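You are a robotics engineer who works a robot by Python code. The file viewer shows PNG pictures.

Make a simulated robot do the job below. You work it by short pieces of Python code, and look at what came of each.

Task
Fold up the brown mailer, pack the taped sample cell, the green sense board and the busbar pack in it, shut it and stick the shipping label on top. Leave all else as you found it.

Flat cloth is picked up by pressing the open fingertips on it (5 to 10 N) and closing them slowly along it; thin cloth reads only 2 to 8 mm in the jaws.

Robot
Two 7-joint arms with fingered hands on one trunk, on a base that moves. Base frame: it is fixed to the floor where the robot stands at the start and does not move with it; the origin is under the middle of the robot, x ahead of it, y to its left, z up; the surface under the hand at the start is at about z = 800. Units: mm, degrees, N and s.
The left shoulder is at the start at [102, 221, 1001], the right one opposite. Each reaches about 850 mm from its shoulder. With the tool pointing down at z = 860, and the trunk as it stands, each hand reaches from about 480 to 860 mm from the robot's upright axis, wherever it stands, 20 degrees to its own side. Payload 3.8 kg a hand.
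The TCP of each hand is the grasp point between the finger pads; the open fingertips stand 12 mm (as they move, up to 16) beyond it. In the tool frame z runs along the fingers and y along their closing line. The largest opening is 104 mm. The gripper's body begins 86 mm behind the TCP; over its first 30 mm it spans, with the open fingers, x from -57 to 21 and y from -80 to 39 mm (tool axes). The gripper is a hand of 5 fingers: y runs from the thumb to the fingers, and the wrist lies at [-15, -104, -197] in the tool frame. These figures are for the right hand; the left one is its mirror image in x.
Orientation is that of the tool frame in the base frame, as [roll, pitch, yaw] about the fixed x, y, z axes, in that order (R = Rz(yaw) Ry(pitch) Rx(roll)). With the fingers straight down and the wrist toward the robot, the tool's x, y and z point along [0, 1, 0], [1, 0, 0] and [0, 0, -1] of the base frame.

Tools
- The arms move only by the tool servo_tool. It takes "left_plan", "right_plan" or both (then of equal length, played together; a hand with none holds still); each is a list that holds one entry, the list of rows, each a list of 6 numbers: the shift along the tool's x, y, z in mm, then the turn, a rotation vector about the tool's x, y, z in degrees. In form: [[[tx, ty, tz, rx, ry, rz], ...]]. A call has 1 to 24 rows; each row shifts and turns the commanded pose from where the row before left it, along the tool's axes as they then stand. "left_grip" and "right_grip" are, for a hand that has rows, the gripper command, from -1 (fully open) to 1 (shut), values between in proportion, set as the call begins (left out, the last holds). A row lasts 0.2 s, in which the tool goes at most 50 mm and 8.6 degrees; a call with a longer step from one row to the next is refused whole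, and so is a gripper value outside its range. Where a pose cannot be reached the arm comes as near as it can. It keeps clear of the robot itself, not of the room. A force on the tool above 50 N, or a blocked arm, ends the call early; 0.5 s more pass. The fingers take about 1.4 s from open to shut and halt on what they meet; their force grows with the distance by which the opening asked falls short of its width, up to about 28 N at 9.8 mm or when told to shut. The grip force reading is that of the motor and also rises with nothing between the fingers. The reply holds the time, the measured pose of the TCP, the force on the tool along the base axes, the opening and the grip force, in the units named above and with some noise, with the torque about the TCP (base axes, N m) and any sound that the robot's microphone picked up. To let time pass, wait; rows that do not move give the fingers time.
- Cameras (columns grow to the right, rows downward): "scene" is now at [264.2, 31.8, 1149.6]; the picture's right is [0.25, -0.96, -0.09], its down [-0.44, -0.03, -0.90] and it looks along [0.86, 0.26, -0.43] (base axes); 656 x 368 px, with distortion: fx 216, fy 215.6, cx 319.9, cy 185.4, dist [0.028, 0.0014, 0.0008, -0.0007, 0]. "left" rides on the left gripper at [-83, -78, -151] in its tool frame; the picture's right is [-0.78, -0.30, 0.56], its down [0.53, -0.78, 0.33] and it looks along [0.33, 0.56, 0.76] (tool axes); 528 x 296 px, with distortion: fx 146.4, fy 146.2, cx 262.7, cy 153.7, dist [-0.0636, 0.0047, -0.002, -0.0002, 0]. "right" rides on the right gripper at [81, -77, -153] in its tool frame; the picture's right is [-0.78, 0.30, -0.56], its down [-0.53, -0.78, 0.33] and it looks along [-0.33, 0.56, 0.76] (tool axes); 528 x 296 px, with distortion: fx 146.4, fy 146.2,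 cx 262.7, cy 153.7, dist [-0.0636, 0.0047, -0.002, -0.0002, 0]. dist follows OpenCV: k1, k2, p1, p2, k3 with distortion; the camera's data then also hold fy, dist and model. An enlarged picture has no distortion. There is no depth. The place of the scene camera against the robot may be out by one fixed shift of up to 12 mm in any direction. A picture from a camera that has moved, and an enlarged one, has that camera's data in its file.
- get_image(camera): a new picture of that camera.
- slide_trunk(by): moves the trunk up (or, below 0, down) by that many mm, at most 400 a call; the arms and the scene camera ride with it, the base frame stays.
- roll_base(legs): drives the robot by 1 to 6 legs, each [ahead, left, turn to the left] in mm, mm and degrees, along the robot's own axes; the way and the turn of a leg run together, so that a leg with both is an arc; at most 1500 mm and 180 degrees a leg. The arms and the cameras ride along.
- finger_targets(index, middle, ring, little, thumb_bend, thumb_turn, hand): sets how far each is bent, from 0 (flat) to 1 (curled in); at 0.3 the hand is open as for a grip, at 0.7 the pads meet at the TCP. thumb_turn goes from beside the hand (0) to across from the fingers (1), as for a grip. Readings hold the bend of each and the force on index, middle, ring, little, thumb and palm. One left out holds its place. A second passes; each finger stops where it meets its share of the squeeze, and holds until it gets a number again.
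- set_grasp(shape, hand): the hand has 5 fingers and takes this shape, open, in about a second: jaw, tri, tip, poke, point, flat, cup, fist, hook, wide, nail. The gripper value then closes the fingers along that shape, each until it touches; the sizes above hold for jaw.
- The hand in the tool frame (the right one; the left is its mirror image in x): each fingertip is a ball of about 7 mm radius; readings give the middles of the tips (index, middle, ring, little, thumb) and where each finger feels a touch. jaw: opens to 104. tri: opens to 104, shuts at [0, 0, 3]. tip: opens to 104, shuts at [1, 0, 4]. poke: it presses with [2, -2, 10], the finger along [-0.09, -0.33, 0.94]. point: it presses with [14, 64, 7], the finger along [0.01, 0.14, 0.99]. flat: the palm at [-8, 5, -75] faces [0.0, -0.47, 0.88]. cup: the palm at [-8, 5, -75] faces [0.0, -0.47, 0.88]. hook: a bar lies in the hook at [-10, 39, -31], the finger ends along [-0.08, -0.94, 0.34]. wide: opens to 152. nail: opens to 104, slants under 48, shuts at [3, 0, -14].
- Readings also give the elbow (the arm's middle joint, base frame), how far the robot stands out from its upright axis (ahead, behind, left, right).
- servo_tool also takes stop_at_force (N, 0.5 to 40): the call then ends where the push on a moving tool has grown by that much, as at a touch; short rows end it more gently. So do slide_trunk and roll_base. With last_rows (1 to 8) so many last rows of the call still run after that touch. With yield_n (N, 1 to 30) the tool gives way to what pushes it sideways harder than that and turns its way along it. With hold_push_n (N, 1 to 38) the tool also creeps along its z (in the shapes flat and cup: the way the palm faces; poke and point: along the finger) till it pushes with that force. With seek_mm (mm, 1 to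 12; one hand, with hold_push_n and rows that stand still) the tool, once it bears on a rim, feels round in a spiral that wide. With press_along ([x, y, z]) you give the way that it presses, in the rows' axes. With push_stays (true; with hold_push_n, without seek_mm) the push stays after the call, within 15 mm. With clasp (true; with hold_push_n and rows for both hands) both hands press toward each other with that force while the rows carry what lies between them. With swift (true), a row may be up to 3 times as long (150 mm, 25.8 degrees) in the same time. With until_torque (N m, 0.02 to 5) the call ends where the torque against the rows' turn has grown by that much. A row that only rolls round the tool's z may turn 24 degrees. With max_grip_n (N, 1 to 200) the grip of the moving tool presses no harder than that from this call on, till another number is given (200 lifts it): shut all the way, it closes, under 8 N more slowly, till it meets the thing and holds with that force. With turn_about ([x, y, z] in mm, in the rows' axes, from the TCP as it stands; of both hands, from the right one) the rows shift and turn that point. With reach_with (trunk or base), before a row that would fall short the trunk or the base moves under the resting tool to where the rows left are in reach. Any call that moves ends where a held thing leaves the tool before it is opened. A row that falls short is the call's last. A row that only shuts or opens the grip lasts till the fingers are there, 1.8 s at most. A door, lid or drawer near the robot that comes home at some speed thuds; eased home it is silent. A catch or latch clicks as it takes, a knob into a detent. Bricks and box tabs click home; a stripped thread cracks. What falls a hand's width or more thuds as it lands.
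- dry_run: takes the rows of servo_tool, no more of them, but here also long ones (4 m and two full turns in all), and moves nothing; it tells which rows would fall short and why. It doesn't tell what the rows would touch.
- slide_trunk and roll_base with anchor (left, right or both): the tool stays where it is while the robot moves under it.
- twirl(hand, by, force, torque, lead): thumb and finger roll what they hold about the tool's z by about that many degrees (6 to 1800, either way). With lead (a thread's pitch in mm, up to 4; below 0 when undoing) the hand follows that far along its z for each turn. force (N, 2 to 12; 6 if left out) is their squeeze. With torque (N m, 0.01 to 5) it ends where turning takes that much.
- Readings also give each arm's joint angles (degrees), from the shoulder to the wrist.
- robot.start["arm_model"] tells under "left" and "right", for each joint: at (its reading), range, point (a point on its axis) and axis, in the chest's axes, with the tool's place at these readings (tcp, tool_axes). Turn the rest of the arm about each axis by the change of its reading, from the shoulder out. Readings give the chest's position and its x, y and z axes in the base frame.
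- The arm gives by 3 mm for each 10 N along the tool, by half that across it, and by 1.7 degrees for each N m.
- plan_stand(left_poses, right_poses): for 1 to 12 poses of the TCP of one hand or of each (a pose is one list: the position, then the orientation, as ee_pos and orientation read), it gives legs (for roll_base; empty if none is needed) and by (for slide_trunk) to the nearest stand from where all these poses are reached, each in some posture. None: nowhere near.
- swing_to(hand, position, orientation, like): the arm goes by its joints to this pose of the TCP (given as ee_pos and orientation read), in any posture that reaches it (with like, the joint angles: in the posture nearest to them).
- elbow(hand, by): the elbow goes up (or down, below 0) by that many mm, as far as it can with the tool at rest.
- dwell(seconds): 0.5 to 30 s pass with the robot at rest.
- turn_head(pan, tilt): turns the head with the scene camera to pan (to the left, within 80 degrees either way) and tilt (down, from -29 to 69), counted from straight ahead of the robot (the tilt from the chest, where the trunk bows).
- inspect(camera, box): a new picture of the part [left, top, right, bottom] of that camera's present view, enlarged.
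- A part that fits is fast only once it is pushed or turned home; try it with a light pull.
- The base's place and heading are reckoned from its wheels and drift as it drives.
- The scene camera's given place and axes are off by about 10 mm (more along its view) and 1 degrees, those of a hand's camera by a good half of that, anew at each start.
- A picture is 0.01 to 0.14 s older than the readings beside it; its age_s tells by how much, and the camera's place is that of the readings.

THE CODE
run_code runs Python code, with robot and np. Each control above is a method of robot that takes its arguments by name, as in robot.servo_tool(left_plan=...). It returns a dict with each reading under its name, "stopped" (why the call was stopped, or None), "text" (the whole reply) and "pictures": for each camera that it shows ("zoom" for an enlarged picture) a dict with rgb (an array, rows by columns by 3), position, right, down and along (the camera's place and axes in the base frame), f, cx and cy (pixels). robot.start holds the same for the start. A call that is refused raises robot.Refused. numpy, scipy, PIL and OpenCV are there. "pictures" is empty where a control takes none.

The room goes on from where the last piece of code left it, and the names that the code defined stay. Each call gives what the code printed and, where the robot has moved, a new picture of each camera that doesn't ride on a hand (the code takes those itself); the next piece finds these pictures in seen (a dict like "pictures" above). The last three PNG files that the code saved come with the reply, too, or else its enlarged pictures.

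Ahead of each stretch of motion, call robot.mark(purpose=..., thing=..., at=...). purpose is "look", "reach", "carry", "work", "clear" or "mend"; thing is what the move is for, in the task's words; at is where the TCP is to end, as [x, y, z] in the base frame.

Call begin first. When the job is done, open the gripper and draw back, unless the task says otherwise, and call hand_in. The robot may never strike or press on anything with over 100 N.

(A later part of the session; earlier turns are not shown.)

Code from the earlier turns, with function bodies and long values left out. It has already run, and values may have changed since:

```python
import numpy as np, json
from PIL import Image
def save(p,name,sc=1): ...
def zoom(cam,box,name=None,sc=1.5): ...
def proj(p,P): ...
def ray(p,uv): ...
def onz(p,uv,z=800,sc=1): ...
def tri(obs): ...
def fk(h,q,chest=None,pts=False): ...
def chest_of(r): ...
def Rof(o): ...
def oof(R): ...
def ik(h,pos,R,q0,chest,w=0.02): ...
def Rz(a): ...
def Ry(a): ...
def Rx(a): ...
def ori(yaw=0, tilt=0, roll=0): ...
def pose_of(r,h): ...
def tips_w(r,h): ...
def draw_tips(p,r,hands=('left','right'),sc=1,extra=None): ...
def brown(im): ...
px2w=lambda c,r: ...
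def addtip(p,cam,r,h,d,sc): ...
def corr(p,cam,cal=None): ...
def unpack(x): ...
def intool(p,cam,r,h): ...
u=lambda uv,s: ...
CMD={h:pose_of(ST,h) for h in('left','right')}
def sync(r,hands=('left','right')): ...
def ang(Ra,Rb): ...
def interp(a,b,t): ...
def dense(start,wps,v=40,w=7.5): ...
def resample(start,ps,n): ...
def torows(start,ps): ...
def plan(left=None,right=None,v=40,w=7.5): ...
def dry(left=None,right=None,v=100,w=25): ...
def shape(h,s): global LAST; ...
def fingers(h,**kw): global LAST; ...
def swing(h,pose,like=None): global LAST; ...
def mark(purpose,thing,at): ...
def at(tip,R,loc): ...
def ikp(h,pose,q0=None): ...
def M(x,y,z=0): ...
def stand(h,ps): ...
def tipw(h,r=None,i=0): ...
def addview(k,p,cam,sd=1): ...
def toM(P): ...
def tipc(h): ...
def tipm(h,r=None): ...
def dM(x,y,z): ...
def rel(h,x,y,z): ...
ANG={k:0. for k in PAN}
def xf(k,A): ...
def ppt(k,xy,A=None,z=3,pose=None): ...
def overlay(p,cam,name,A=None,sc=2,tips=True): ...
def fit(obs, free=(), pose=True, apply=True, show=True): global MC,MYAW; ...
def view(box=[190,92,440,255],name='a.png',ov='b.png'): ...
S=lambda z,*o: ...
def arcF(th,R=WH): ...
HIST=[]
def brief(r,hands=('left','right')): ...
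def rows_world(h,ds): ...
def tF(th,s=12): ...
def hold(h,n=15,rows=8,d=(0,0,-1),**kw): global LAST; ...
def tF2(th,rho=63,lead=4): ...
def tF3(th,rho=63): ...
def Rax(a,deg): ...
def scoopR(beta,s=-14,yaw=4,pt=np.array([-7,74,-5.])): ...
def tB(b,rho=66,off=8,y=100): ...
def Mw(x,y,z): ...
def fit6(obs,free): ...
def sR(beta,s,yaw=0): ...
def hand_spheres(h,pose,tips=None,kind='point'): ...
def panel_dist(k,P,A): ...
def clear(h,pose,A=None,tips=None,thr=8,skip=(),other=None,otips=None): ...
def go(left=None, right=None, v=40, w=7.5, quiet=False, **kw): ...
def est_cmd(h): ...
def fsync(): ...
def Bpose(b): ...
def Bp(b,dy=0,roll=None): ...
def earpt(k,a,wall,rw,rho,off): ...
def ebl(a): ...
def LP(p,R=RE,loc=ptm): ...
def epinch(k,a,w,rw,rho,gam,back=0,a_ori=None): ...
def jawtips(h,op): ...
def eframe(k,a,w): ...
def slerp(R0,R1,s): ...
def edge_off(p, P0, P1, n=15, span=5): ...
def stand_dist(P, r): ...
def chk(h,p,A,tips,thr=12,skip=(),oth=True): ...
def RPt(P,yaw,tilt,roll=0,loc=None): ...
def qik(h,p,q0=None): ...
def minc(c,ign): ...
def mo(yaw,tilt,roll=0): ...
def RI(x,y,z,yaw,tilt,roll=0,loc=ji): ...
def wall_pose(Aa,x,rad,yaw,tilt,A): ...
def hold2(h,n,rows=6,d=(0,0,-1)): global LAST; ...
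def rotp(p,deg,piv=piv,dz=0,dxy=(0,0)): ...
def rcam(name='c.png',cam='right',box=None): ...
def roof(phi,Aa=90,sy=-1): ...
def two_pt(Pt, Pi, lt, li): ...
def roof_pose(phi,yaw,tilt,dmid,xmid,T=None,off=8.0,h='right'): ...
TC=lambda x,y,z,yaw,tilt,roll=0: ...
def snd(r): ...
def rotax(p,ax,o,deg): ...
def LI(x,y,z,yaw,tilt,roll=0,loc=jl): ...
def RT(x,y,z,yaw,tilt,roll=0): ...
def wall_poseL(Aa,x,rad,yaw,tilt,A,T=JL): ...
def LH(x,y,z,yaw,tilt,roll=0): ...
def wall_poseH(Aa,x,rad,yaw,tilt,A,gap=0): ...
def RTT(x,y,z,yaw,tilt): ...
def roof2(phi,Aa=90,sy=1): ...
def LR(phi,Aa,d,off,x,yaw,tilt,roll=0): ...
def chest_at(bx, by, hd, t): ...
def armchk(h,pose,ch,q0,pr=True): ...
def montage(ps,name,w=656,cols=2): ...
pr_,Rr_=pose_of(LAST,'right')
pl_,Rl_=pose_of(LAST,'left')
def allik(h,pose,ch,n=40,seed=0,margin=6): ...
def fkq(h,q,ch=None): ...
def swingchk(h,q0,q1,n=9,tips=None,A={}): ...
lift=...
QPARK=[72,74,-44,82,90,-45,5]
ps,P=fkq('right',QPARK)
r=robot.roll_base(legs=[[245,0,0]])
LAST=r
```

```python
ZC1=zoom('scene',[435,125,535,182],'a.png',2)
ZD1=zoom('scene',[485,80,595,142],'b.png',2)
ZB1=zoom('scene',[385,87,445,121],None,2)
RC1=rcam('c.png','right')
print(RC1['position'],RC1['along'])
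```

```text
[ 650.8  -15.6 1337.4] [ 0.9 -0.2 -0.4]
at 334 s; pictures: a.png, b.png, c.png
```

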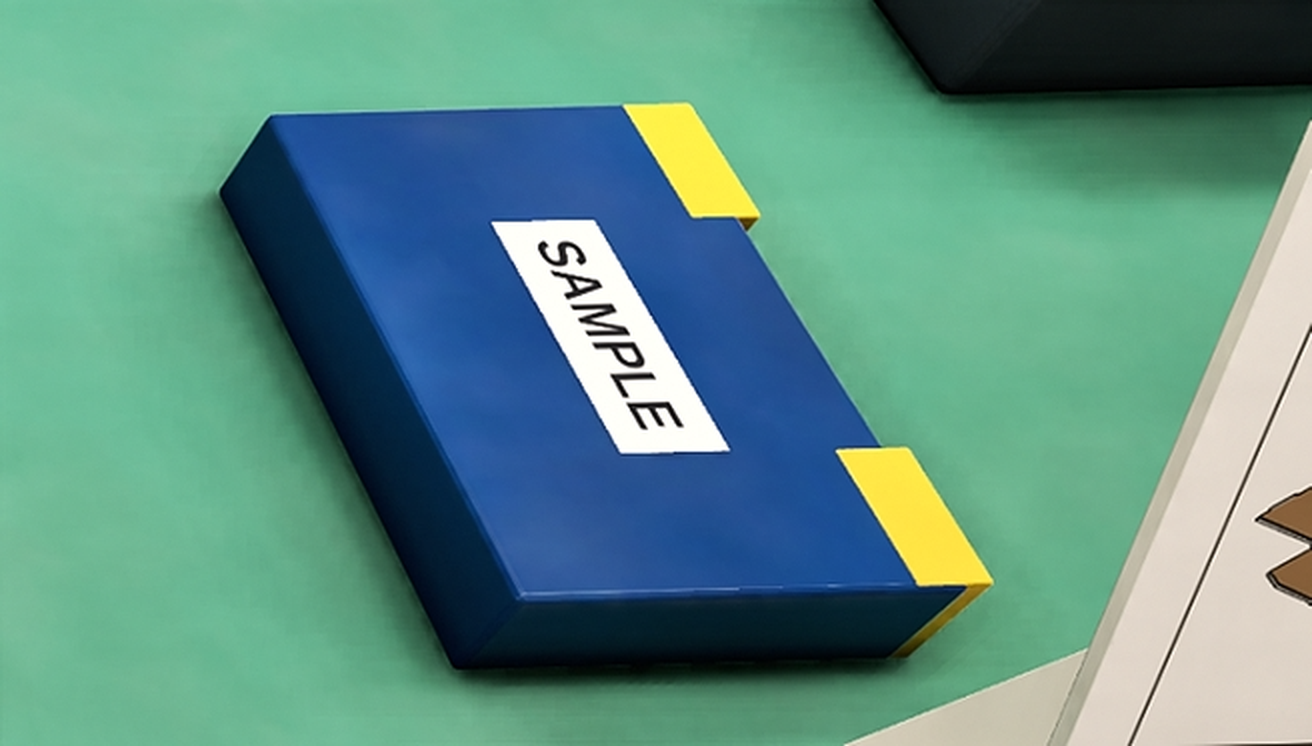

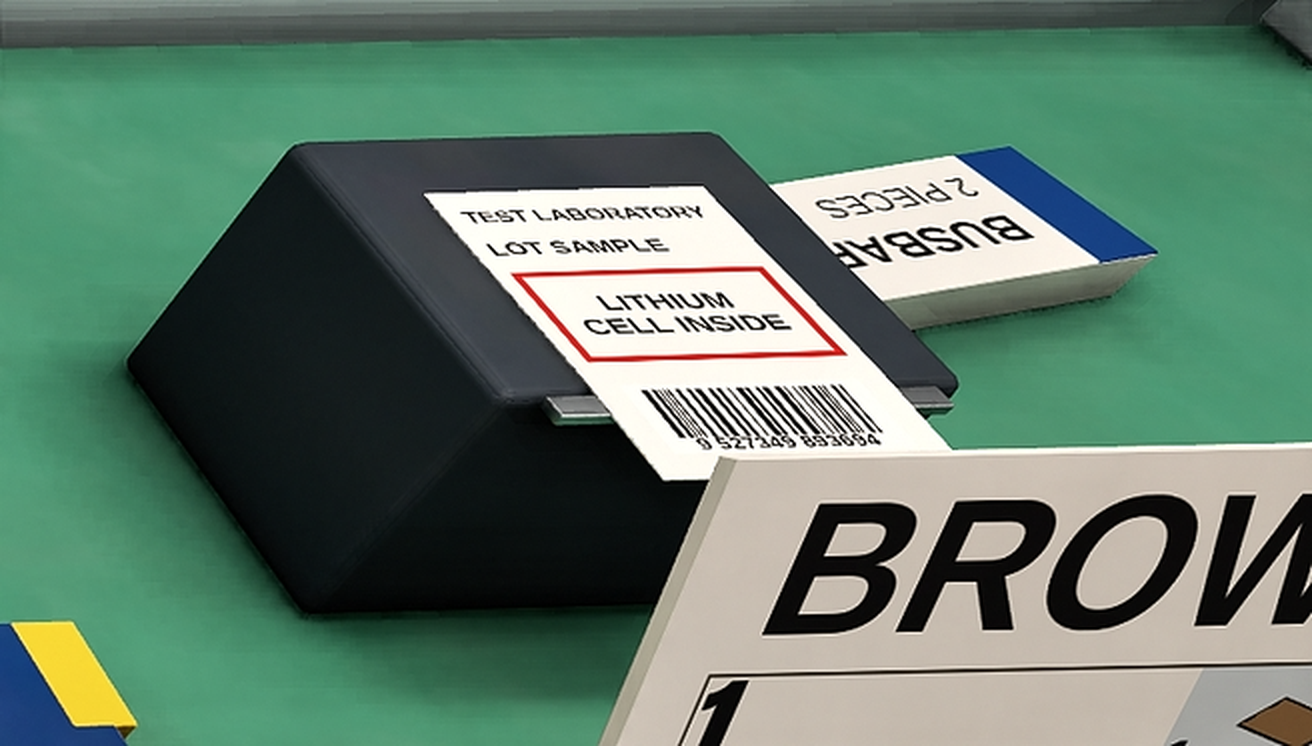

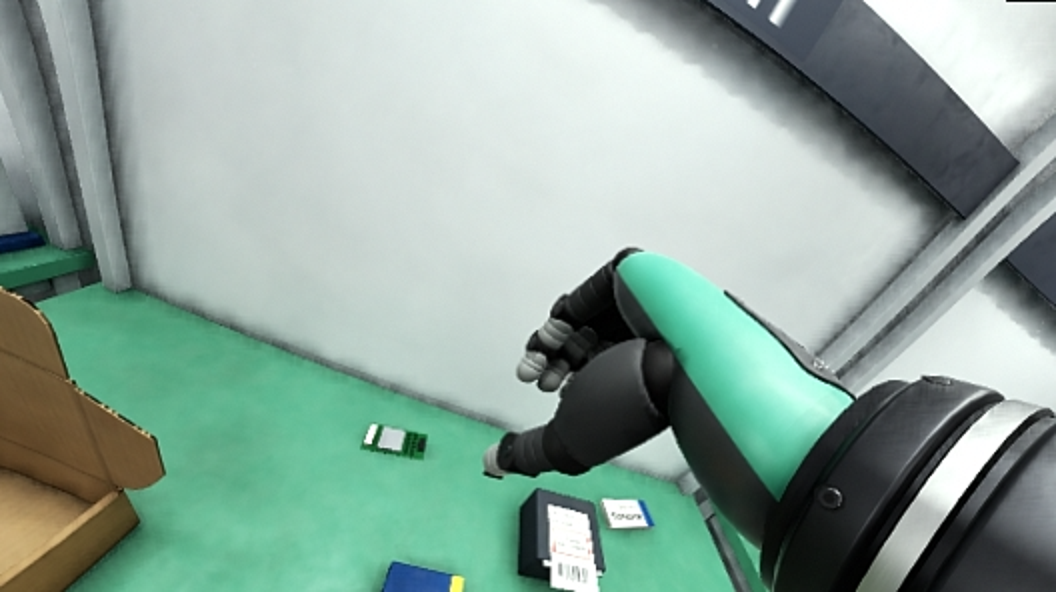

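```python
RZ1=rcam('a.png','right',[245,238,349,296])
RZ2=rcam('b.png','right',[165,200,229,236])
save(ZB1,'c.png',2)
q=corr(ZC1,'scene')
bot=[onz(q,uv,799,2) for uv in [(219,193),(453,668),(903,659)]]
print(np.round(bot,1))
def height(q,uvb,uvt,zb=799):
    B=onz(q,uvb,zb,2);zs=np.arange(0,120,0.25);e=[np.linalg.norm(proj(q,B+[0,0,z])-u(uvt,2)) for z in zs];return zs[np.argmin(e)],min(e)
print(height(q,(219,193),(272,115)),height(q,(453,668),(521,597)),height(q,(903,659),(993,582)))
for hh in (26,):
    T=np.array([onz(q,uv,799+hh,2) for uv in [(272,115),(521,597),(966,586),(993,582),(690,103)]]);print(np.round(T,1))
q=corr(ZD1,'scene')
print('disp',[onz(q,uv,799,2) for uv in [(127,365),(303,612)]],height(q,(127,365),(297,145)),height(q,(303,612),(500,402)))
print('bus',onz(q,(1112,296),799,2),height(q,(1112,296),(1158,253)))
```

```text
[[ 827.4  -43.6  799. ]
 [ 681.8  -47.6  799. ]
 [ 684.  -147.4  799. ]]
(np.float64(26.0), np.float64(0.13012839104867274)) (np.float64(25.75), np.float64(0.1190682177364719)) (np.float64(27.75), np.float64(0.25748087434582395))
[[ 827.3  -43.5  825. ]
 [ 681.7  -47.4  825. ]
 [ 684.3 -143.   825. ]
 [ 685.3 -149.2  825. ]
 [ 830.9 -145.4  825. ]]
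disp [array([ 967.5, -234.9,  799. ]), array([ 861.8, -238.3,  799. ])] (np.float64(72.75), np.float64(0.4112977838946426)) (np.float64(71.0), np.float64(0.37553562927430717))
bus [ 998.  -547.6  799. ] (np.float64(14.75), np.float64(0.802015216977419))
at 334 s; pictures: a.png, b.png, c.png
```

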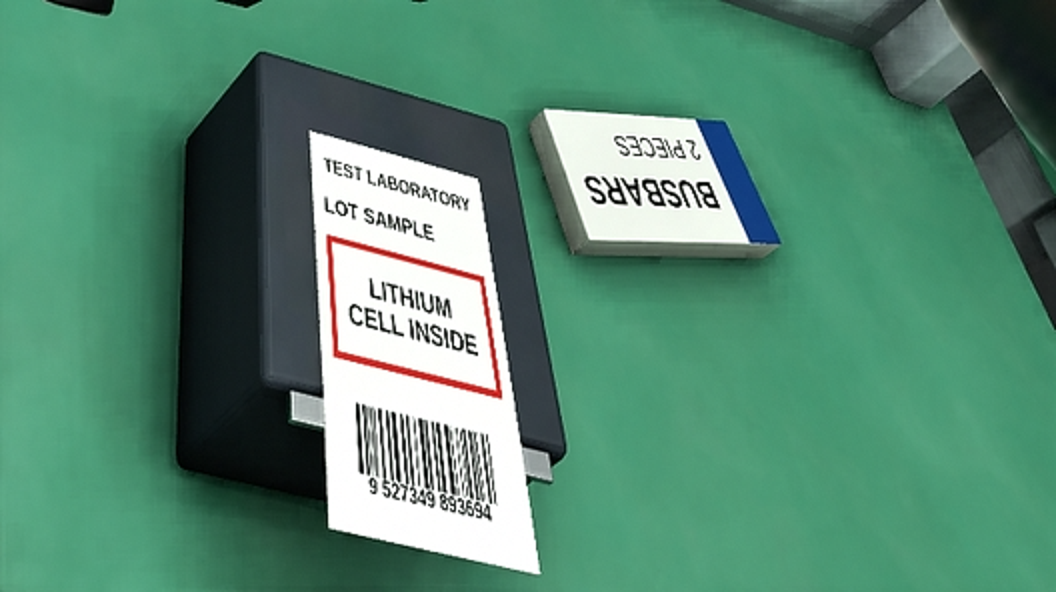

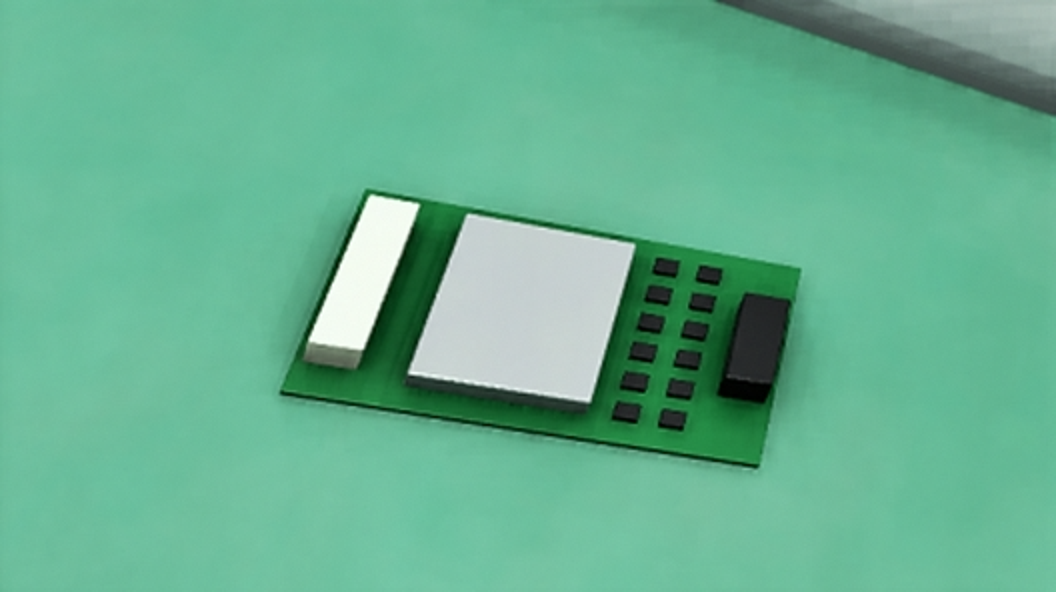

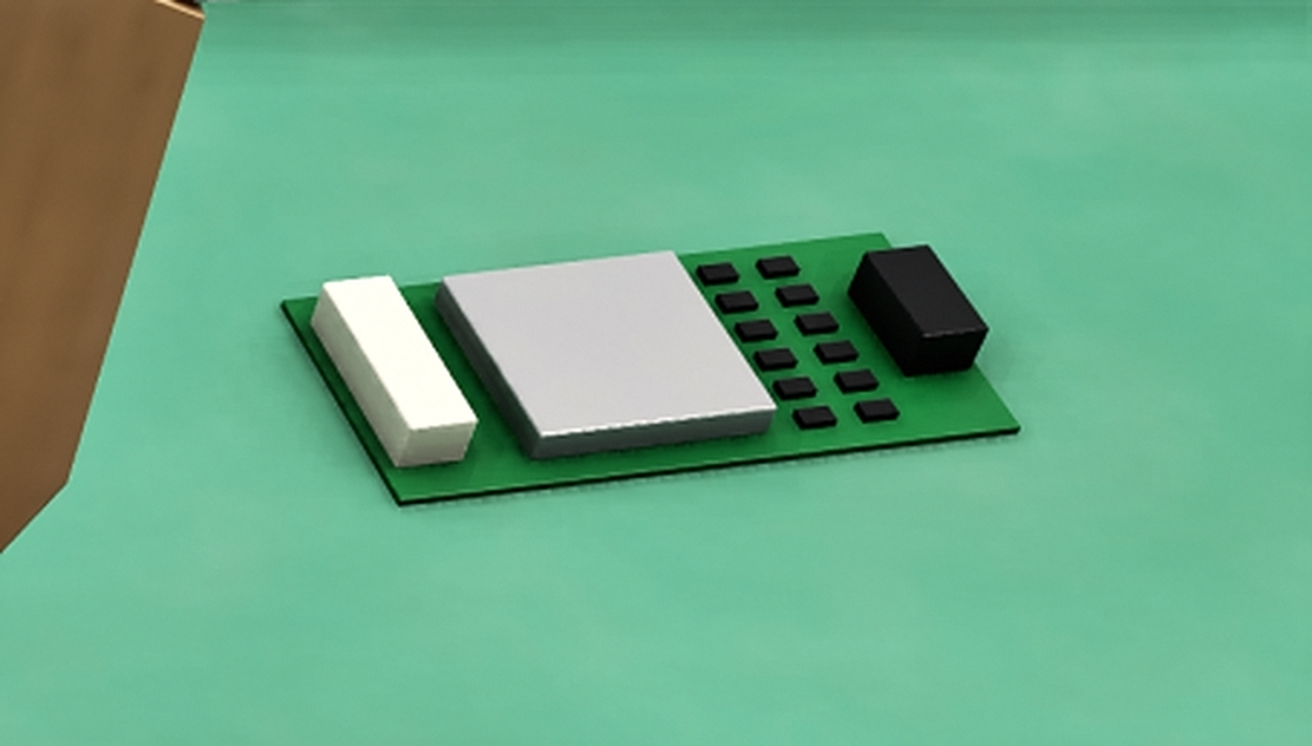

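```python
a=corr(ZB1,'scene');b=corr(RZ2,'right')
def T2(a,ua,b,ub,nm=''):
    X,e=tri([(a,u(ua,2)),(b,u(ub,2))]);print(nm,np.round(X,1),e);return X
for nm,ua,ub in [('FL',(280,301),(367,189)),('NL',(400,502),(281,392)),('NR',(1019,428),(759,464)),('FR',(883,233),(801,268)),
   ('sFL',(443,276),(468,213)),('sNL',(541,434),(409,373)),('sNR',(776,407),(591,402)),('sFR',(671,251),(636,242)),('cNL',(407,429),(308,342)),('cFR',(390,275),(420,203)),('kNR',(989,326),(771,379))]: T2(a,ua,b,ub,nm)
print('scene only',np.round([onz(a,uv,800.6,2) for uv in [(280,301),(400,502),(1019,428),(883,233)]],1))
print('right only',np.round([onz(b,uv,800.6,2) for uv in [(367,189),(281,392),(759,464),(801,268)]],1))
print('shield h',height(a,(529,458),(541,434),800.6),'conn',height(a,(395,466),(407,429),800.6))
a=corr(ZD1,'scene');b=corr(RZ1,'right')
for nm,ua,ub in [('lFL',(425,193),(309,130)),('lFR',(704,186),(480,178)),('lNL',(664,480),(328,527)),('dFL',(297,145),(262,53)),('dNL',(500,402),(264,382)),('dFR',(713,133),(505,123)),('dNR',(958,385),(565,450)),('bFR',(1009,146),(724,121)),('bNR',(1158,253),(781,243))]: T2(a,ua,b,ub,nm)
print('bus top',np.round([onz(b,uv,814,2) for uv in [(544,109),(588,240),(781,243),(724,121)]],1))
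print('label',np.round([onz(b,uv,872,2) for uv in [(309,130),(328,527),(541,574),(480,178)]],1))
z=view([220,30,420,200],'a.png',None)
```

```text
FL [1034.1   85.1  798.7] [array([-0.9, -1.5]), array([0.2, 1.2])]
NL [979.5  75.8 799. ] [array([-1. , -1.4]), array([0.2, 1.3])]
NR [998.3 -32.6 798.9] [array([-1. , -1.3]), array([0.3, 1.2])]
FR [1051.8  -23.6  799.3] [array([-1.2, -1.7]), array([0.3, 1.4])]
sFL [1032.4   59.2  804.8] [array([-1.1, -1.7]), array([0.2, 1.4])]
sNL [989.4  51.9 804.7] [array([-0.8, -1.1]), array([0.2, 1. ])]
sNR [996.6  10.7 804.4] [array([-0.7, -0.9]), array([0.2, 0.9])]
sFR [1039.8   18.2  804.4] [array([-1.3, -2. ]), array([0.3, 1.6])]
cNL [987.5  75.4 807.2] [array([-0.7, -1. ]), array([0.1, 0.9])]
cFR [1028.4   70.2  807.9] [array([-1.3, -2. ]), array([0.2, 1.7])]
kNR [1013.2  -27.5  808.5] [array([-1.8, -2.3]), array([0.4, 2.1])]
scene only [[1030.6   86.   800.6]
 [ 976.7   76.6  800.6]
 [ 995.3  -31.4  800.6]
 [1049.   -22.8  800.6]]
right only [[1033.4   85.1  800.6]
 [ 979.1   75.9  800.6]
 [ 997.7  -32.2  800.6]
 [1051.6  -23.2  800.6]]
shield h (np.float64(5.0), np.float64(1.187486473954035)) conn (np.float64(7.25), np.float64(0.8234018234019759))
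lFL [ 942.3 -255.1  874.5] [array([-0.7, -0.4]), array([0.3, 0.5])]
lFR [ 945.9 -333.2  873.6] [array([-0.3, -0.1]), array([0.1, 0.2])]
lNL [ 828.4 -259.2  873.2] [array([-0.4, -0.2]), array([0.2, 0.3])]
dFL [ 968.7 -235.7  871.1] [array([-0.1, -0. ]), array([0., 0.])]
dNL [ 861.2 -238.   870.3] [array([0.1, 0. ]), array([-0. , -0.1])]
dFR [ 972.3 -351.   872.1] [array([-0.8, -0.4]), array([0.3, 0.5])]
dNR [ 865.6 -354.8  871.7] [array([-0.8, -0.2]), array([0.4, 0.5])]
bFR [1049.8 -531.8  815.5] [array([-1.3, -0.4]), array([0.5, 0.6])]
bNR [ 997.6 -545.3  814.6] [array([-1.3, -0.3]), array([0.6, 0.6])]
bus top [[1025.4 -417.4  814. ]
 [ 971.5 -428.4  814. ]
 [ 998.4 -545.4  814. ]
 [1051.4 -532.9  814. ]]
label [[ 944.2 -256.2  872. ]
 [ 829.  -259.7  872. ]
 [ 831.6 -337.   872. ]
 [ 947.  -334.2  872. ]]
at 334 s; pictures: a.png
```

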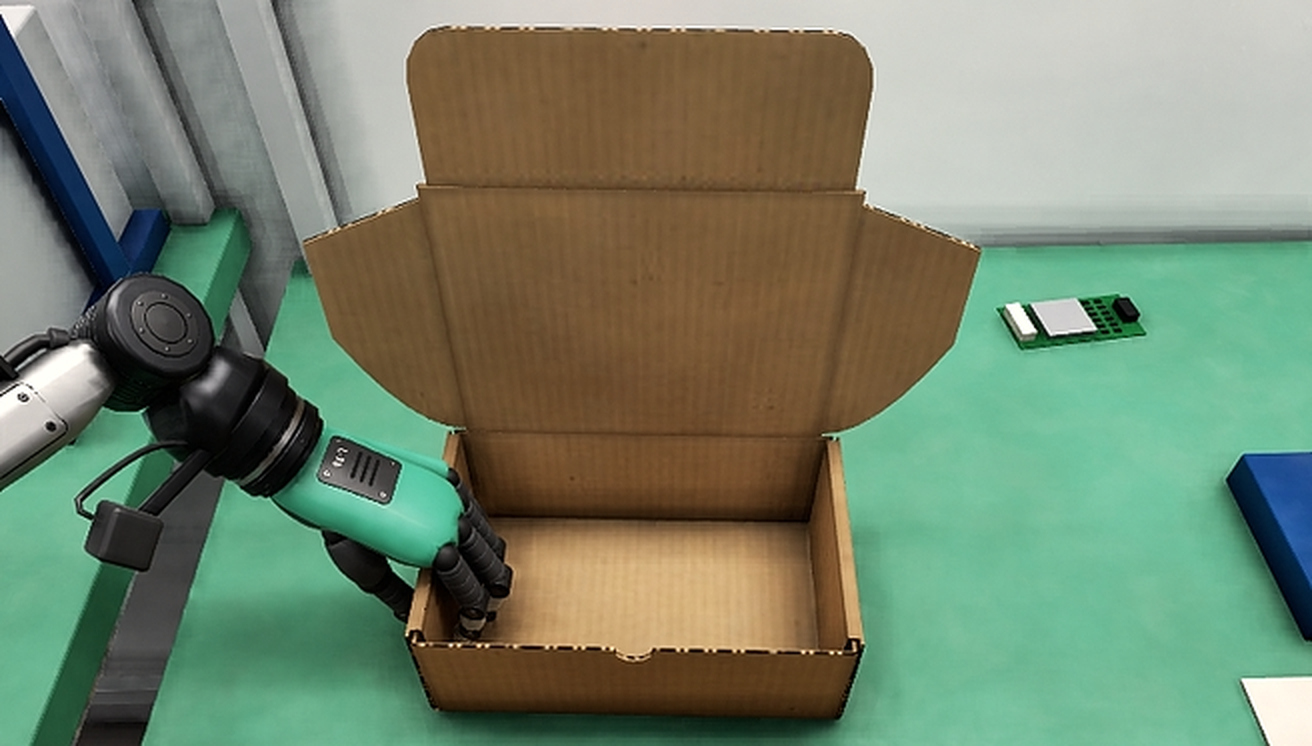

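```python
fit(S(z,('B',(82.3,117),(497,519)),('B',(82.3,-117),(810,521)),('lid',(318.2,114),(428,187)),('lid',(318.2,-114),(853,192)),('dL',(287.6,183),(304,241)),('dR',(287.6,-183),(980,248)),('AL',(-83.3,204),(406,633)),('AR',(-83.3,-204),(865,642)),('AL',(-83.3,124.5),(434,710)),('AR',(-83.3,-124.5),(841,718)))[1:],free=('lid','B'))
overlay(z,'scene','b.png')
CELL=np.array([755.8,-93.3]);CYAW=1.5
BRD=np.array([1014.5,35.0]);BYAW=9.7
BUS=np.array([1011.7,-481]);UYAW=12.7
ch=chest_at(235,-50,-33,1);q=LAST['left_joint angles']
for nm,ps_ in [('ready',(np.array([713,80,960.]),ori(-91,0))),('pre',(np.array([756,-60,900.]),ori(-88.5,0))),('cell',(np.array([756,-93,816.]),ori(-88.5,0))),('mid',(np.array([740,40,910.]),ori(-88.5,0))),('mid2',(np.array([680,180,915.]),ori(-90,0))),('box',(np.array([703,350,818.]),ori(-91,0))),('boxup',(np.array([703,350,918.]),ori(-91,0))),('mid3',(np.array([720,130,918.]),ori(-40,0))),('brd',(np.array([1014.5,35,803.]),ori(9.7,0))),('box2',(np.array([703,445,806.]),ori(-91,0)))]:
    print(nm,end=' ');q,_,_=armchk('left',ps_,ch,q)
```

```text
pose [709.1 387.   -1.5] {'lid': np.float64(-357.4), 'B': np.float64(-274.3)} res [-0.6  0.1 -4.  -0.   4.6 -0.5  2.3  0.3 -0.5  0.3  4.3  0.9 -4.7  0.5  4.5 -0.3 -3.8 -0.3]
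ready left [713.  80. 960.] q [  -6.   35.   35.  119.   77. -104.  -52.] err 0.0 0.0 elb [460. 282. 996.] wr [ 730.  184. 1157.] stand 157
pre left [756. -60. 900.] q [ 12.  27.   8. 106.  58. -93. -47.] err 0.0 0.0 elb [505. 200. 975.] wr [ 768.   45. 1097.] stand 43
cell left [756. -93. 816.] q [ 11.  22.   2.  96.  52. -82. -54.] err 0.0 0.0 elb [490. 181. 962.] wr [ 768.   12. 1013.] stand 16
mid left [740.  40. 910.] q [ -0.  29.  25. 112.  66. -99. -55.] err 0.0 0.0 elb [467. 246. 976.] wr [ 752.  145. 1107.] stand 116
mid2 left [680. 180. 915.] q [ -16.   24.   52.  117.   75. -111.  -71.] err 0.0 0.0 elb [394. 280. 979.] wr [ 695.  284. 1112.] stand 226
box left [703. 350. 818.] q [ -20.   36.   58.   77.   74. -106. -105.] err 0.0 0.0 elb [ 418.  322. 1016.] wr [ 720.  454. 1015.] stand 257
boxup left [703. 350. 918.] q [ -24.   40.   66.   87.   83. -114.  -93.] err 0.0 0.0 elb [ 419.  344. 1039.] wr [ 720.  454. 1115.] stand 269
mid3 left [720. 130. 918.] q [-10.   8.  46. 132.  42. -96. -31.] err 0.0 0.0 elb [369. 199. 943.] wr [ 650.  209. 1115.] stand 152
brd left [1014.   35.  803.] q [ 42.  14.  20.  51. -15. -56.  22.] err 0.0 0.0 elb [ 584.   83. 1024.] wr [ 909.   32. 1000.] stand 17
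box2 left [703. 445. 806.] q [  -2.   45.   72.   47.   47. -114. -129.] err 0.0 0.0 elb [ 489.  316. 1038.] wr [ 720.  549. 1003.] stand 239
at 334 s; pictures: b.png
```

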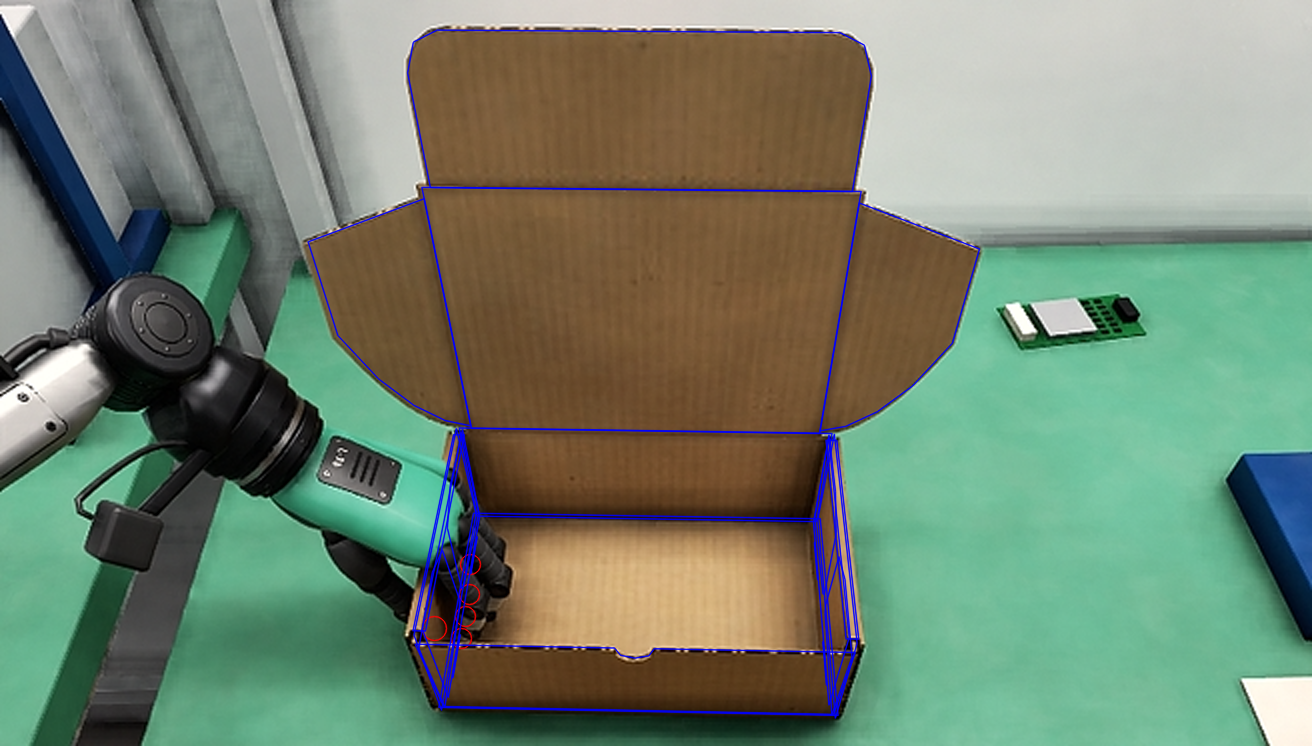

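```python
ANG['lid']=2.6;ANG['B']=85.7
ch=chest_at(240,45,-38,1);q=LAST['left_joint angles']
for nm,ps_ in [('ready',(np.array([713,100,960.]),ori(-91,0))),('cell',(np.array([756,-93,816.]),ori(-88.5,0))),('boxup',(np.array([710,350,918.]),ori(-91,0))),('box',(np.array([710,350,818.]),ori(-91,0))),('brd',(np.array([1014.5,35,803.]),ori(9.7,0))),('box2',(np.array([710,445,806.]),ori(-91,0)))]:
    print(nm,end=' ');q,_,_=armchk('left',ps_,ch,q)
def rel2w(p,base): return np.r_[np.array(base[:2])+(Rz(base[2])@np.r_[p[:2],0])[:2],p[2]]
def w2rel(p,base): return np.r_[(Rz(-base[2])@np.r_[np.array(p[:2])-base[:2],0])[:2],p[2]]
b0=np.array(LAST['robot x, y, heading']);b1=np.array([240,45,-38.])
rel=w2rel(np.array([705,110,950.]),b1);tgt=rel2w(rel,b0);print(rel,tgt)
pl_,Rl_=pose_of(LAST,'left')
wl=[(pl_+[0,0,30],Rl_),(pl_+[-15,10,100],ori(-88,0)),(tgt,ori(-58,0))]
dry(left=wl);q=None
for p in wl: q=ikp('left',p,q)
```

```text
ready left [713. 100. 960.] q [  -7.   33.   31.  125.   73. -100.  -44.] err 0.0 0.0 elb [487. 350. 989.] wr [ 730.  204. 1157.] stand 182
cell left [756. -93. 816.] q [ 16.  17.  -2.  93.  44. -79. -47.] err 0.0 0.0 elb [516. 216. 959.] wr [ 768.   12. 1013.] stand 28
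boxup left [710. 350. 918.] q [ -22.   29.   66.  104.   80. -114.  -82.] err 0.0 0.0 elb [ 423.  394. 1004.] wr [ 727.  454. 1115.] stand 301
box left [710. 350. 818.] q [ -23.   25.   58.   94.   73. -103.  -94.] err 0.0 0.0 elb [407. 379. 991.] wr [ 727.  454. 1015.] stand 299
brd left [1014.   35.  803.] q [ 43.  11.  19.  50. -23. -58.  31.] err 0.0 0.0 elb [ 595.  128. 1025.] wr [ 909.   32. 1000.] stand 50
box2 left [710. 445. 806.] q [ -13.   29.   71.   75.   59. -114. -112.] err 0.0 0.0 elb [450. 371. 991.] wr [ 727.  549. 1003.] stand 287
[326.4 337.5 950. ] [513.9 722.  950. ]
every row is in reach
left fingertips at the last pose, as now bent (base frame): [[521.0, 699.0, 948.0], [536.0, 708.0, 948.0], [549.0, 717.0, 951.0], [562.0, 725.0, 963.0], [516.0, 717.0, 951.0]]
left [684. 525. 845.] q [ 49.  36. -51.  76.  90. -75. -71.] err 0.0 0.0 elb [ 407.  765. 1064.] wr [ 707.  631. 1040.]
left [669. 535. 915.] q [ 50.  44. -48.  90.  90. -76. -56.] err 0.0 0.0 elb [ 393.  798. 1084.] wr [ 680.  640. 1112.]
left [514. 722. 950.] q [-11.  34.  32. 126.  76. -99. -48.] err 0.0 0.0 elb [181. 790. 995.] wr [ 471.  818. 1147.]
at 334 s; pictures: scene
```

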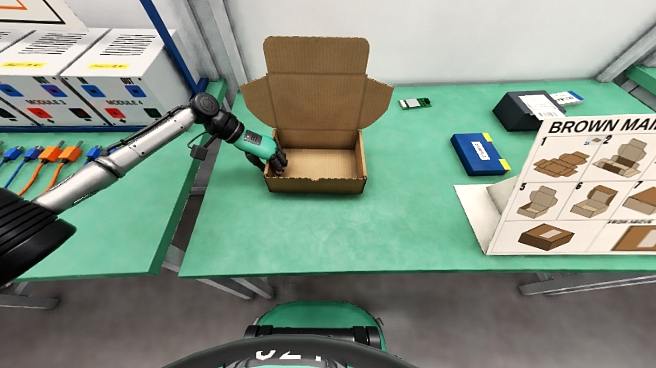

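```python
mark('clear','mailer',(670,400,935))
shape('left','wide');sync(LAST,('left',))
pl_,Rl_=pose_of(LAST,'left')
r=go(left=[(pl_+[0,0,35],Rl_),(pl_+[-6,-8,95],ori(-92,0)),(np.array([665,400,935.]),ori(-89,0))],v=40,retry=True)
mark('reach','taped sample cell',(756,-93,816))
r=robot.roll_base(legs=[[70,-200,-37.4]],anchor='left');LAST=r;HIST.append(r);sync(r);brief(r);print(r['robot x, y, heading'],r['left_joint angles'],r['left_elbow'])
```

```text
left wide [[-5.7, 79.7, -12.3], [11.4, 79.4, -9.6], [27.5, 77.1, -11.7], [47.7, 72.9, -32.8], [1.3, -78.5, -11.1]] [0.17, 0.19, 0.18, 0.06, 0.0, 1.0]
t 336.9 stopped: None
left pos [666.0, 398.6, 935.5] ori [-180.0, 0.1, 1.0] F [0.4, -0.4, -0.2] T [0.01, 0.01, -0.02] w 151.4 g 0.0 ff [0.0, 0.1, 0.0, 0.0, 0.0, 0.0]
  lag left [ 1.  -1.4  0.5] 0.1 q [56.8, 27.4, -54.9, 88.4, 80.9, -74.7, -42.2] elb [443.8, 724.6, 1077.7] tip [-47.6 -30.1 133. ] [-5.5, 82.0, -13.7] touch None
  other right [0.0, -0.1, -0.1] [ 153.8 -437.5  459.7]
t 343.1 stopped: None
left pos [667.2, 399.0, 935.7] ori [-179.9, 0.3, 0.4] F [-0.7, 0.6, -0.1] T [0.04, 0.03, -0.01] w 151.4 g 0.0 ff [0.0, 0.0, 0.1, 0.0, 0.0, 0.0]
right pos [397.2, -547.2, 1229.4] ori [148.3, -13.9, 57.7] F [-0.1, 0.5, -0.9] T [-0.01, 0.01, 0.0] w 34.2 g 0.1 ff [0.0, 0.1, 0.1, 0.0, 0.0, 0.0]
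[188.8, 186.7, -38.3] [39.6, 123.8, -76.2, 114.7, 156.5, -43.0, -99.6] [444.9, 593.0, 1344.6]
at 343 s; pictures: scene
```

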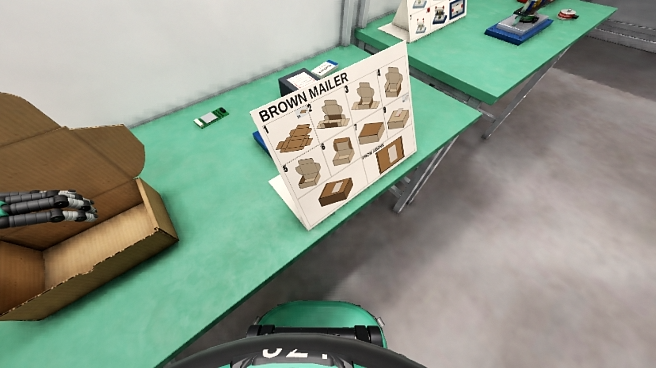

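```python
def leg_to(x,y,hd):
    b=np.array(LAST['robot x, y, heading']);th=hd-b[2];d=Rz(-b[2]-th/2)@np.array([x-b[0],y-b[1],0]);s=np.sinc(np.radians(th)/2/np.pi)
    return [float(d[0]/s),float(d[1]/s),float(th)]
def drive(legs,**kw):
    global LAST
    r=robot.roll_base(legs=legs,**kw);LAST=r;HIST.append(r);sync(r);brief(r);print(r['robot x, y, heading'],r['left_joint angles'],r['left_elbow'],r['right_joint angles'],r['right_elbow']);return r
r=drive([leg_to(240,45,-38.3)],anchor='left')
r=robot.turn_head(pan=45,tilt=48);LAST=r
```

```text
t 346.2 stopped: stopped in leg 1: the robot was blocked (the scanner: something stands in the base's way); the commanded pose is now the measured one
left pos [667.1, 399.1, 935.9] ori [-179.9, 0.3, 0.4] F [0.3, 0.0, 0.0] T [-0.04, -0.02, 0.0] w 151.4 g 0.1 ff [0.0, 0.2, 0.0, 0.0, 0.0, 0.0]
right pos [407.6, -572.6, 1229.1] ori [148.3, -13.9, 57.7] F [0.3, 0.5, 0.3] T [0.0, -0.01, -0.02] w 34.2 g 0.1 ff [0.0, 0.0, 0.0, 0.1, 0.0, 0.1]
  > stops so far: 1
  > stopped in leg 1: the robot was blocked (the scanner: something stands in the base's way); the commanded pose is now the measured one
[198.9, 158.5, -38.0] [42.3, 126.2, -80.8, 114.0, 157.6, -45.4, -103.8] [436.6, 572.0, 1345.2] [69.6, 73.6, -40.8, 82.2, 89.4, -45.8, 4.8] [-8.5, -307.6, 1208.0]
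at 348 s; pictures: scene
```

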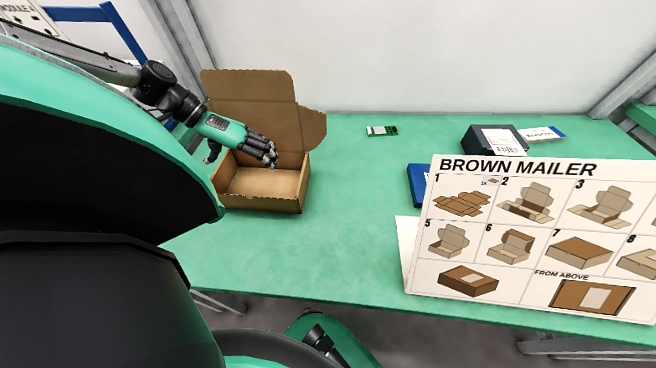

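```python
print(HIST[-1]['text'])
z=zoom('scene',[180,240,420,368],'a.png',2)
p=robot.get_image(camera='scene')['pictures']['scene'];pc=corr(p,'scene');print(p['position'])
for zz in (150,250,350): print(zz,onz(pc,(310,310),zz),onz(pc,(365,355),zz))
rcam('b.png','left');rcam('c.png','right')
stand('left',[(np.array([1014.5,35,803.]),ori(9.7,0))])
stand('left',[(np.array([1014.5,35,803.]),ori(9.7,0)),(np.array([756,-93,816.]),ori(-88.5,0)),(np.array([710,350,818.]),ori(-91,0))])
```

```text
clock: 346.2
left_ee_pos: [667.1, 399.1, 935.9]
left_orientation: [-179.9, 0.3, 0.4]
left_contact_force: [0.3, 0.0, 0.0]
left_torque: [-0.04, -0.02, 0.0]
left_width: 151.4
left_gripper_force: 0.1
left_shape: wide
left_bend: [0.14, 0.16, 0.13, 0.0, 0.0, 1.0]
left_finger forces: [0.0, 0.2, 0.0, 0.0, 0.0, 0.0]
left_fingertips: [[-5.5, 82.0, -13.7], [10.9, 83.0, -13.0], [28.0, 84.6, -16.6], [44.8, 77.9, -37.4], [0.1, -83.5, -15.4]]
left_joint angles: [42.3, 126.2, -80.8, 114.0, 157.6, -45.4, -103.8]
left_elbow: [436.6, 572.0, 1345.2]
right_ee_pos: [407.6, -572.6, 1229.1]
right_orientation: [148.3, -13.9, 57.7]
right_contact_force: [0.3, 0.5, 0.3]
right_torque: [0.0, -0.01, -0.02]
right_width: 34.2
right_gripper_force: 0.1
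right_shape: fingers
right_bend: [0.76, 0.76, 0.76, 0.76, 0.41, 0.98]
right_finger forces: [0.0, 0.0, 0.0, 0.1, 0.0, 0.1]
right_fingertips: [[4.9, -5.9, -5.3], [-10.0, -4.7, -6.9], [-26.2, -4.8, -11.5], [-36.8, -3.0, -19.5], [0.6, -54.0, 2.2]]
right_joint angles: [69.6, 73.6, -40.8, 82.2, 89.4, -45.8, 4.8]
right_elbow: [-8.5, -307.6, 1208.0]
trunk travel left (down, up): [-300.0, 156.0]
robot x, y, heading: [198.9, 158.5, -38.0]
stands out: [648.0, 380.0, 632.0, 554.0]
chest position: [186.9, 166.9, 1228.5]
chest axes: [[0.7857, -0.6152, -0.0657], [0.6165, 0.7874, 0.0], [0.0517, -0.0405, 0.9978]]
head pan, tilt: [0.1, 52.0]
stops so far: 1
stopped in leg 1: the robot was blocked (the scanner: something stands in the base's way); the commanded pose is now the measured one
[ 312.3  155.8 1335.1]
150 [494.  268.3 150. ] [362.1  14.3 150. ]
250 [479.8 257.3 250. ] [359.2  25.1 250. ]
350 [465.5 246.3 350. ] [356.2  35.8 350. ]
   stand: legs: [[75.0, 0.0, 0.0]] by: -200.0
   stand: legs: [[75.0, 0.0, 0.0]] by: -200.0
at 348 s; pictures: scene, a.png, b.png, c.png
```

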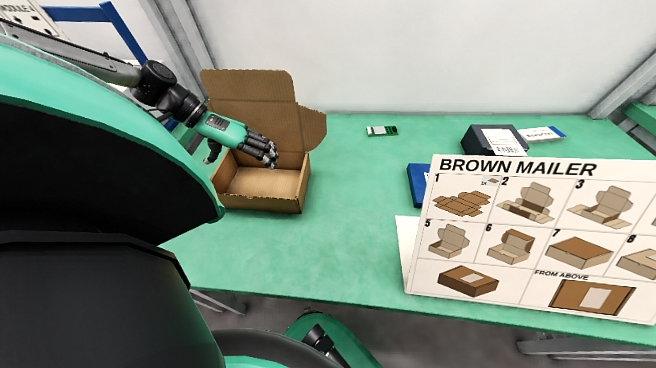

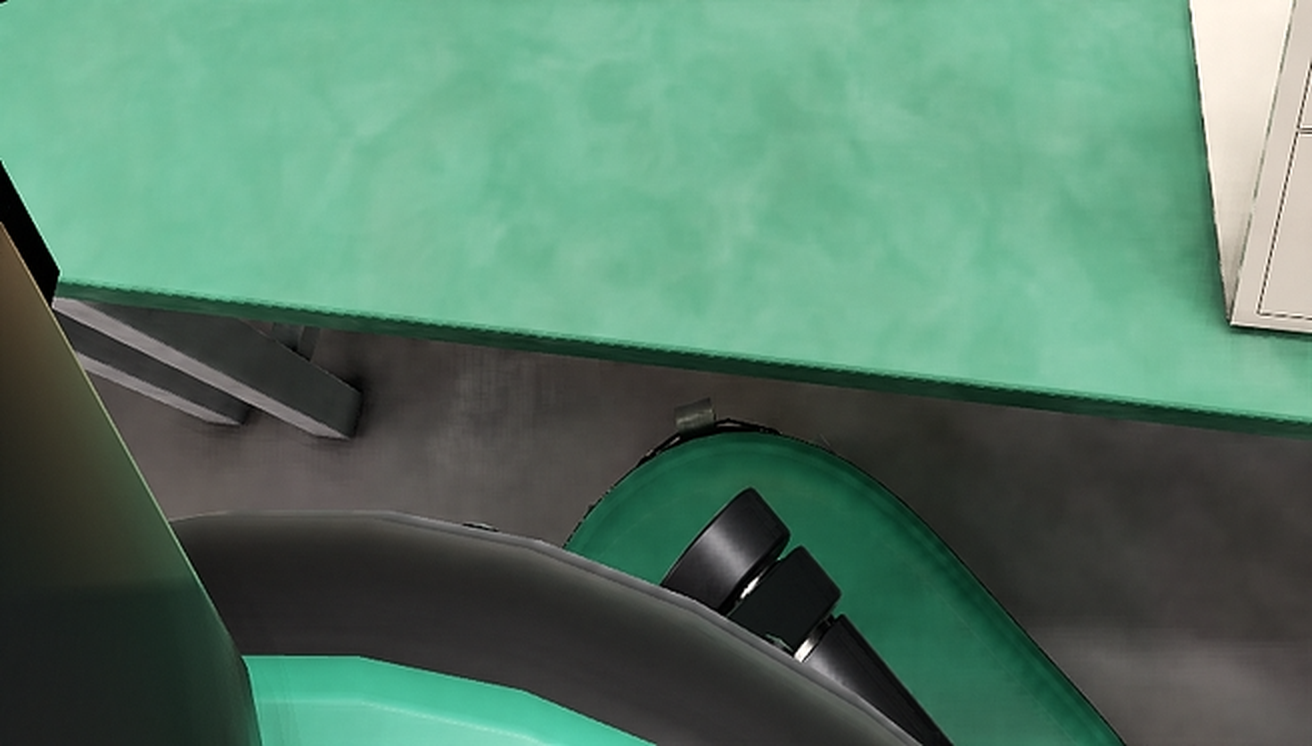

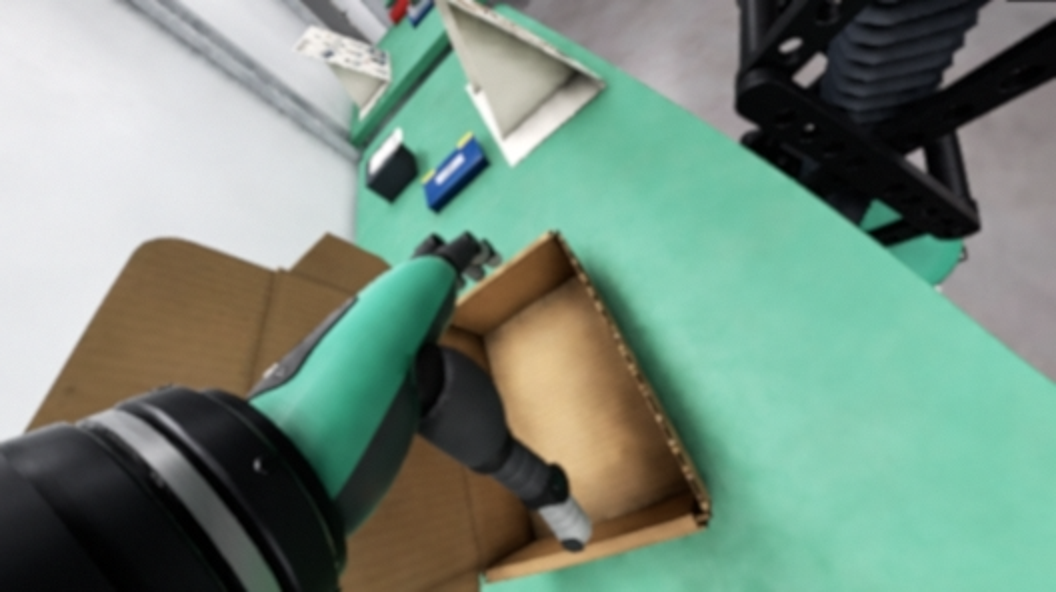

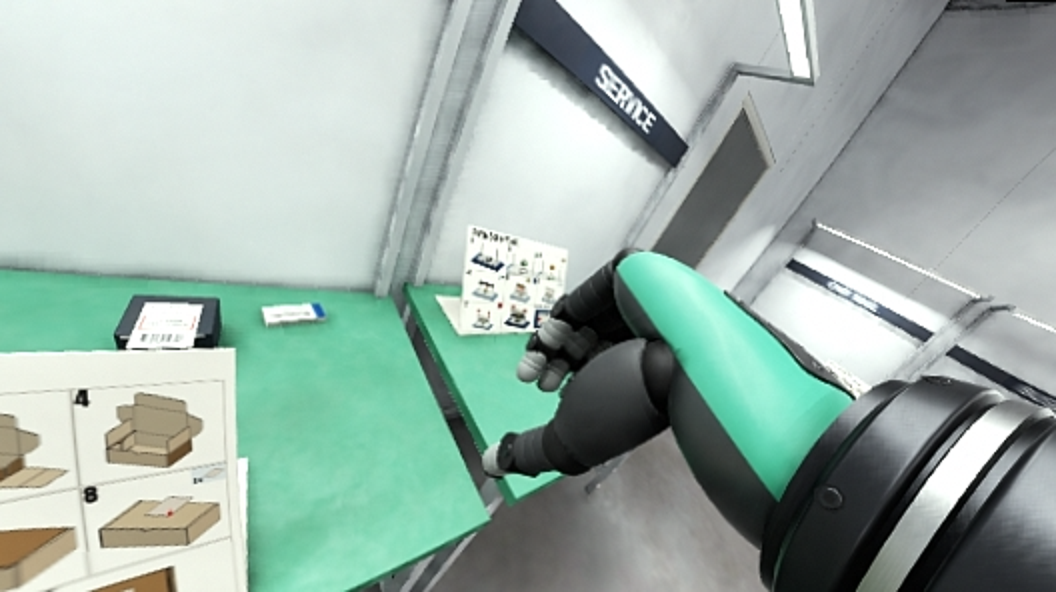

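```python
LZ=rcam('a.png','left',[320,0,528,170])
q=corr(LZ,'left');print(q['position'])
# overlay: the table edge and a vertical plane through it
im=Image.open('a.png').convert('RGB');from PIL import ImageDraw
d=ImageDraw.Draw(im);b=np.array(LAST['robot x, y, heading'])
def dl(P,c):
    uv=proj(q,np.array(P,float))*2+0.5;d.line([tuple(x) for x in uv],fill=c,width=1)
for zz,c in [(600,'red'),(700,'orange'),(800,'yellow'),(900,'cyan')]:
    dl([rel2w(np.array([x,y,zz]),b) for x,y in [(150,130),(150,-130),(-150,-130),(-150,130),(150,130)]],c)
im.save('b.png')
```

```text
[ 593.4  467.2 1088.9]
at 348 s; pictures: a.png, b.png
```

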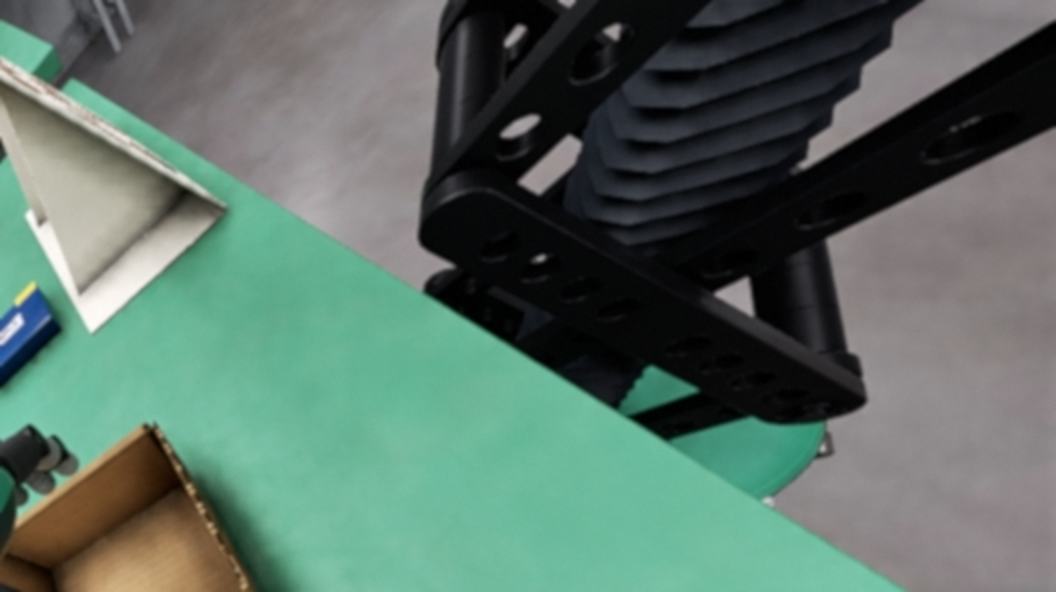

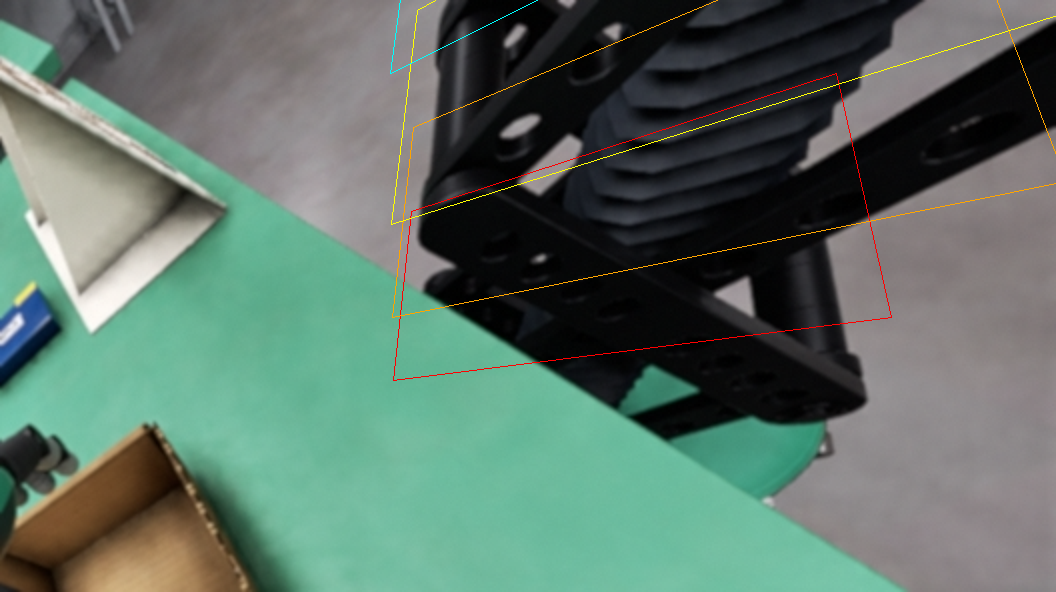

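```python
ZA=zoom('scene',[355,115,445,215],'a.png',2)
z=view([185,60,345,225],'b.png',None)
LC=rcam('c.png','left',[195,50,275,115])
```

```text
at 348 s; pictures: a.png, b.png, c.png
```

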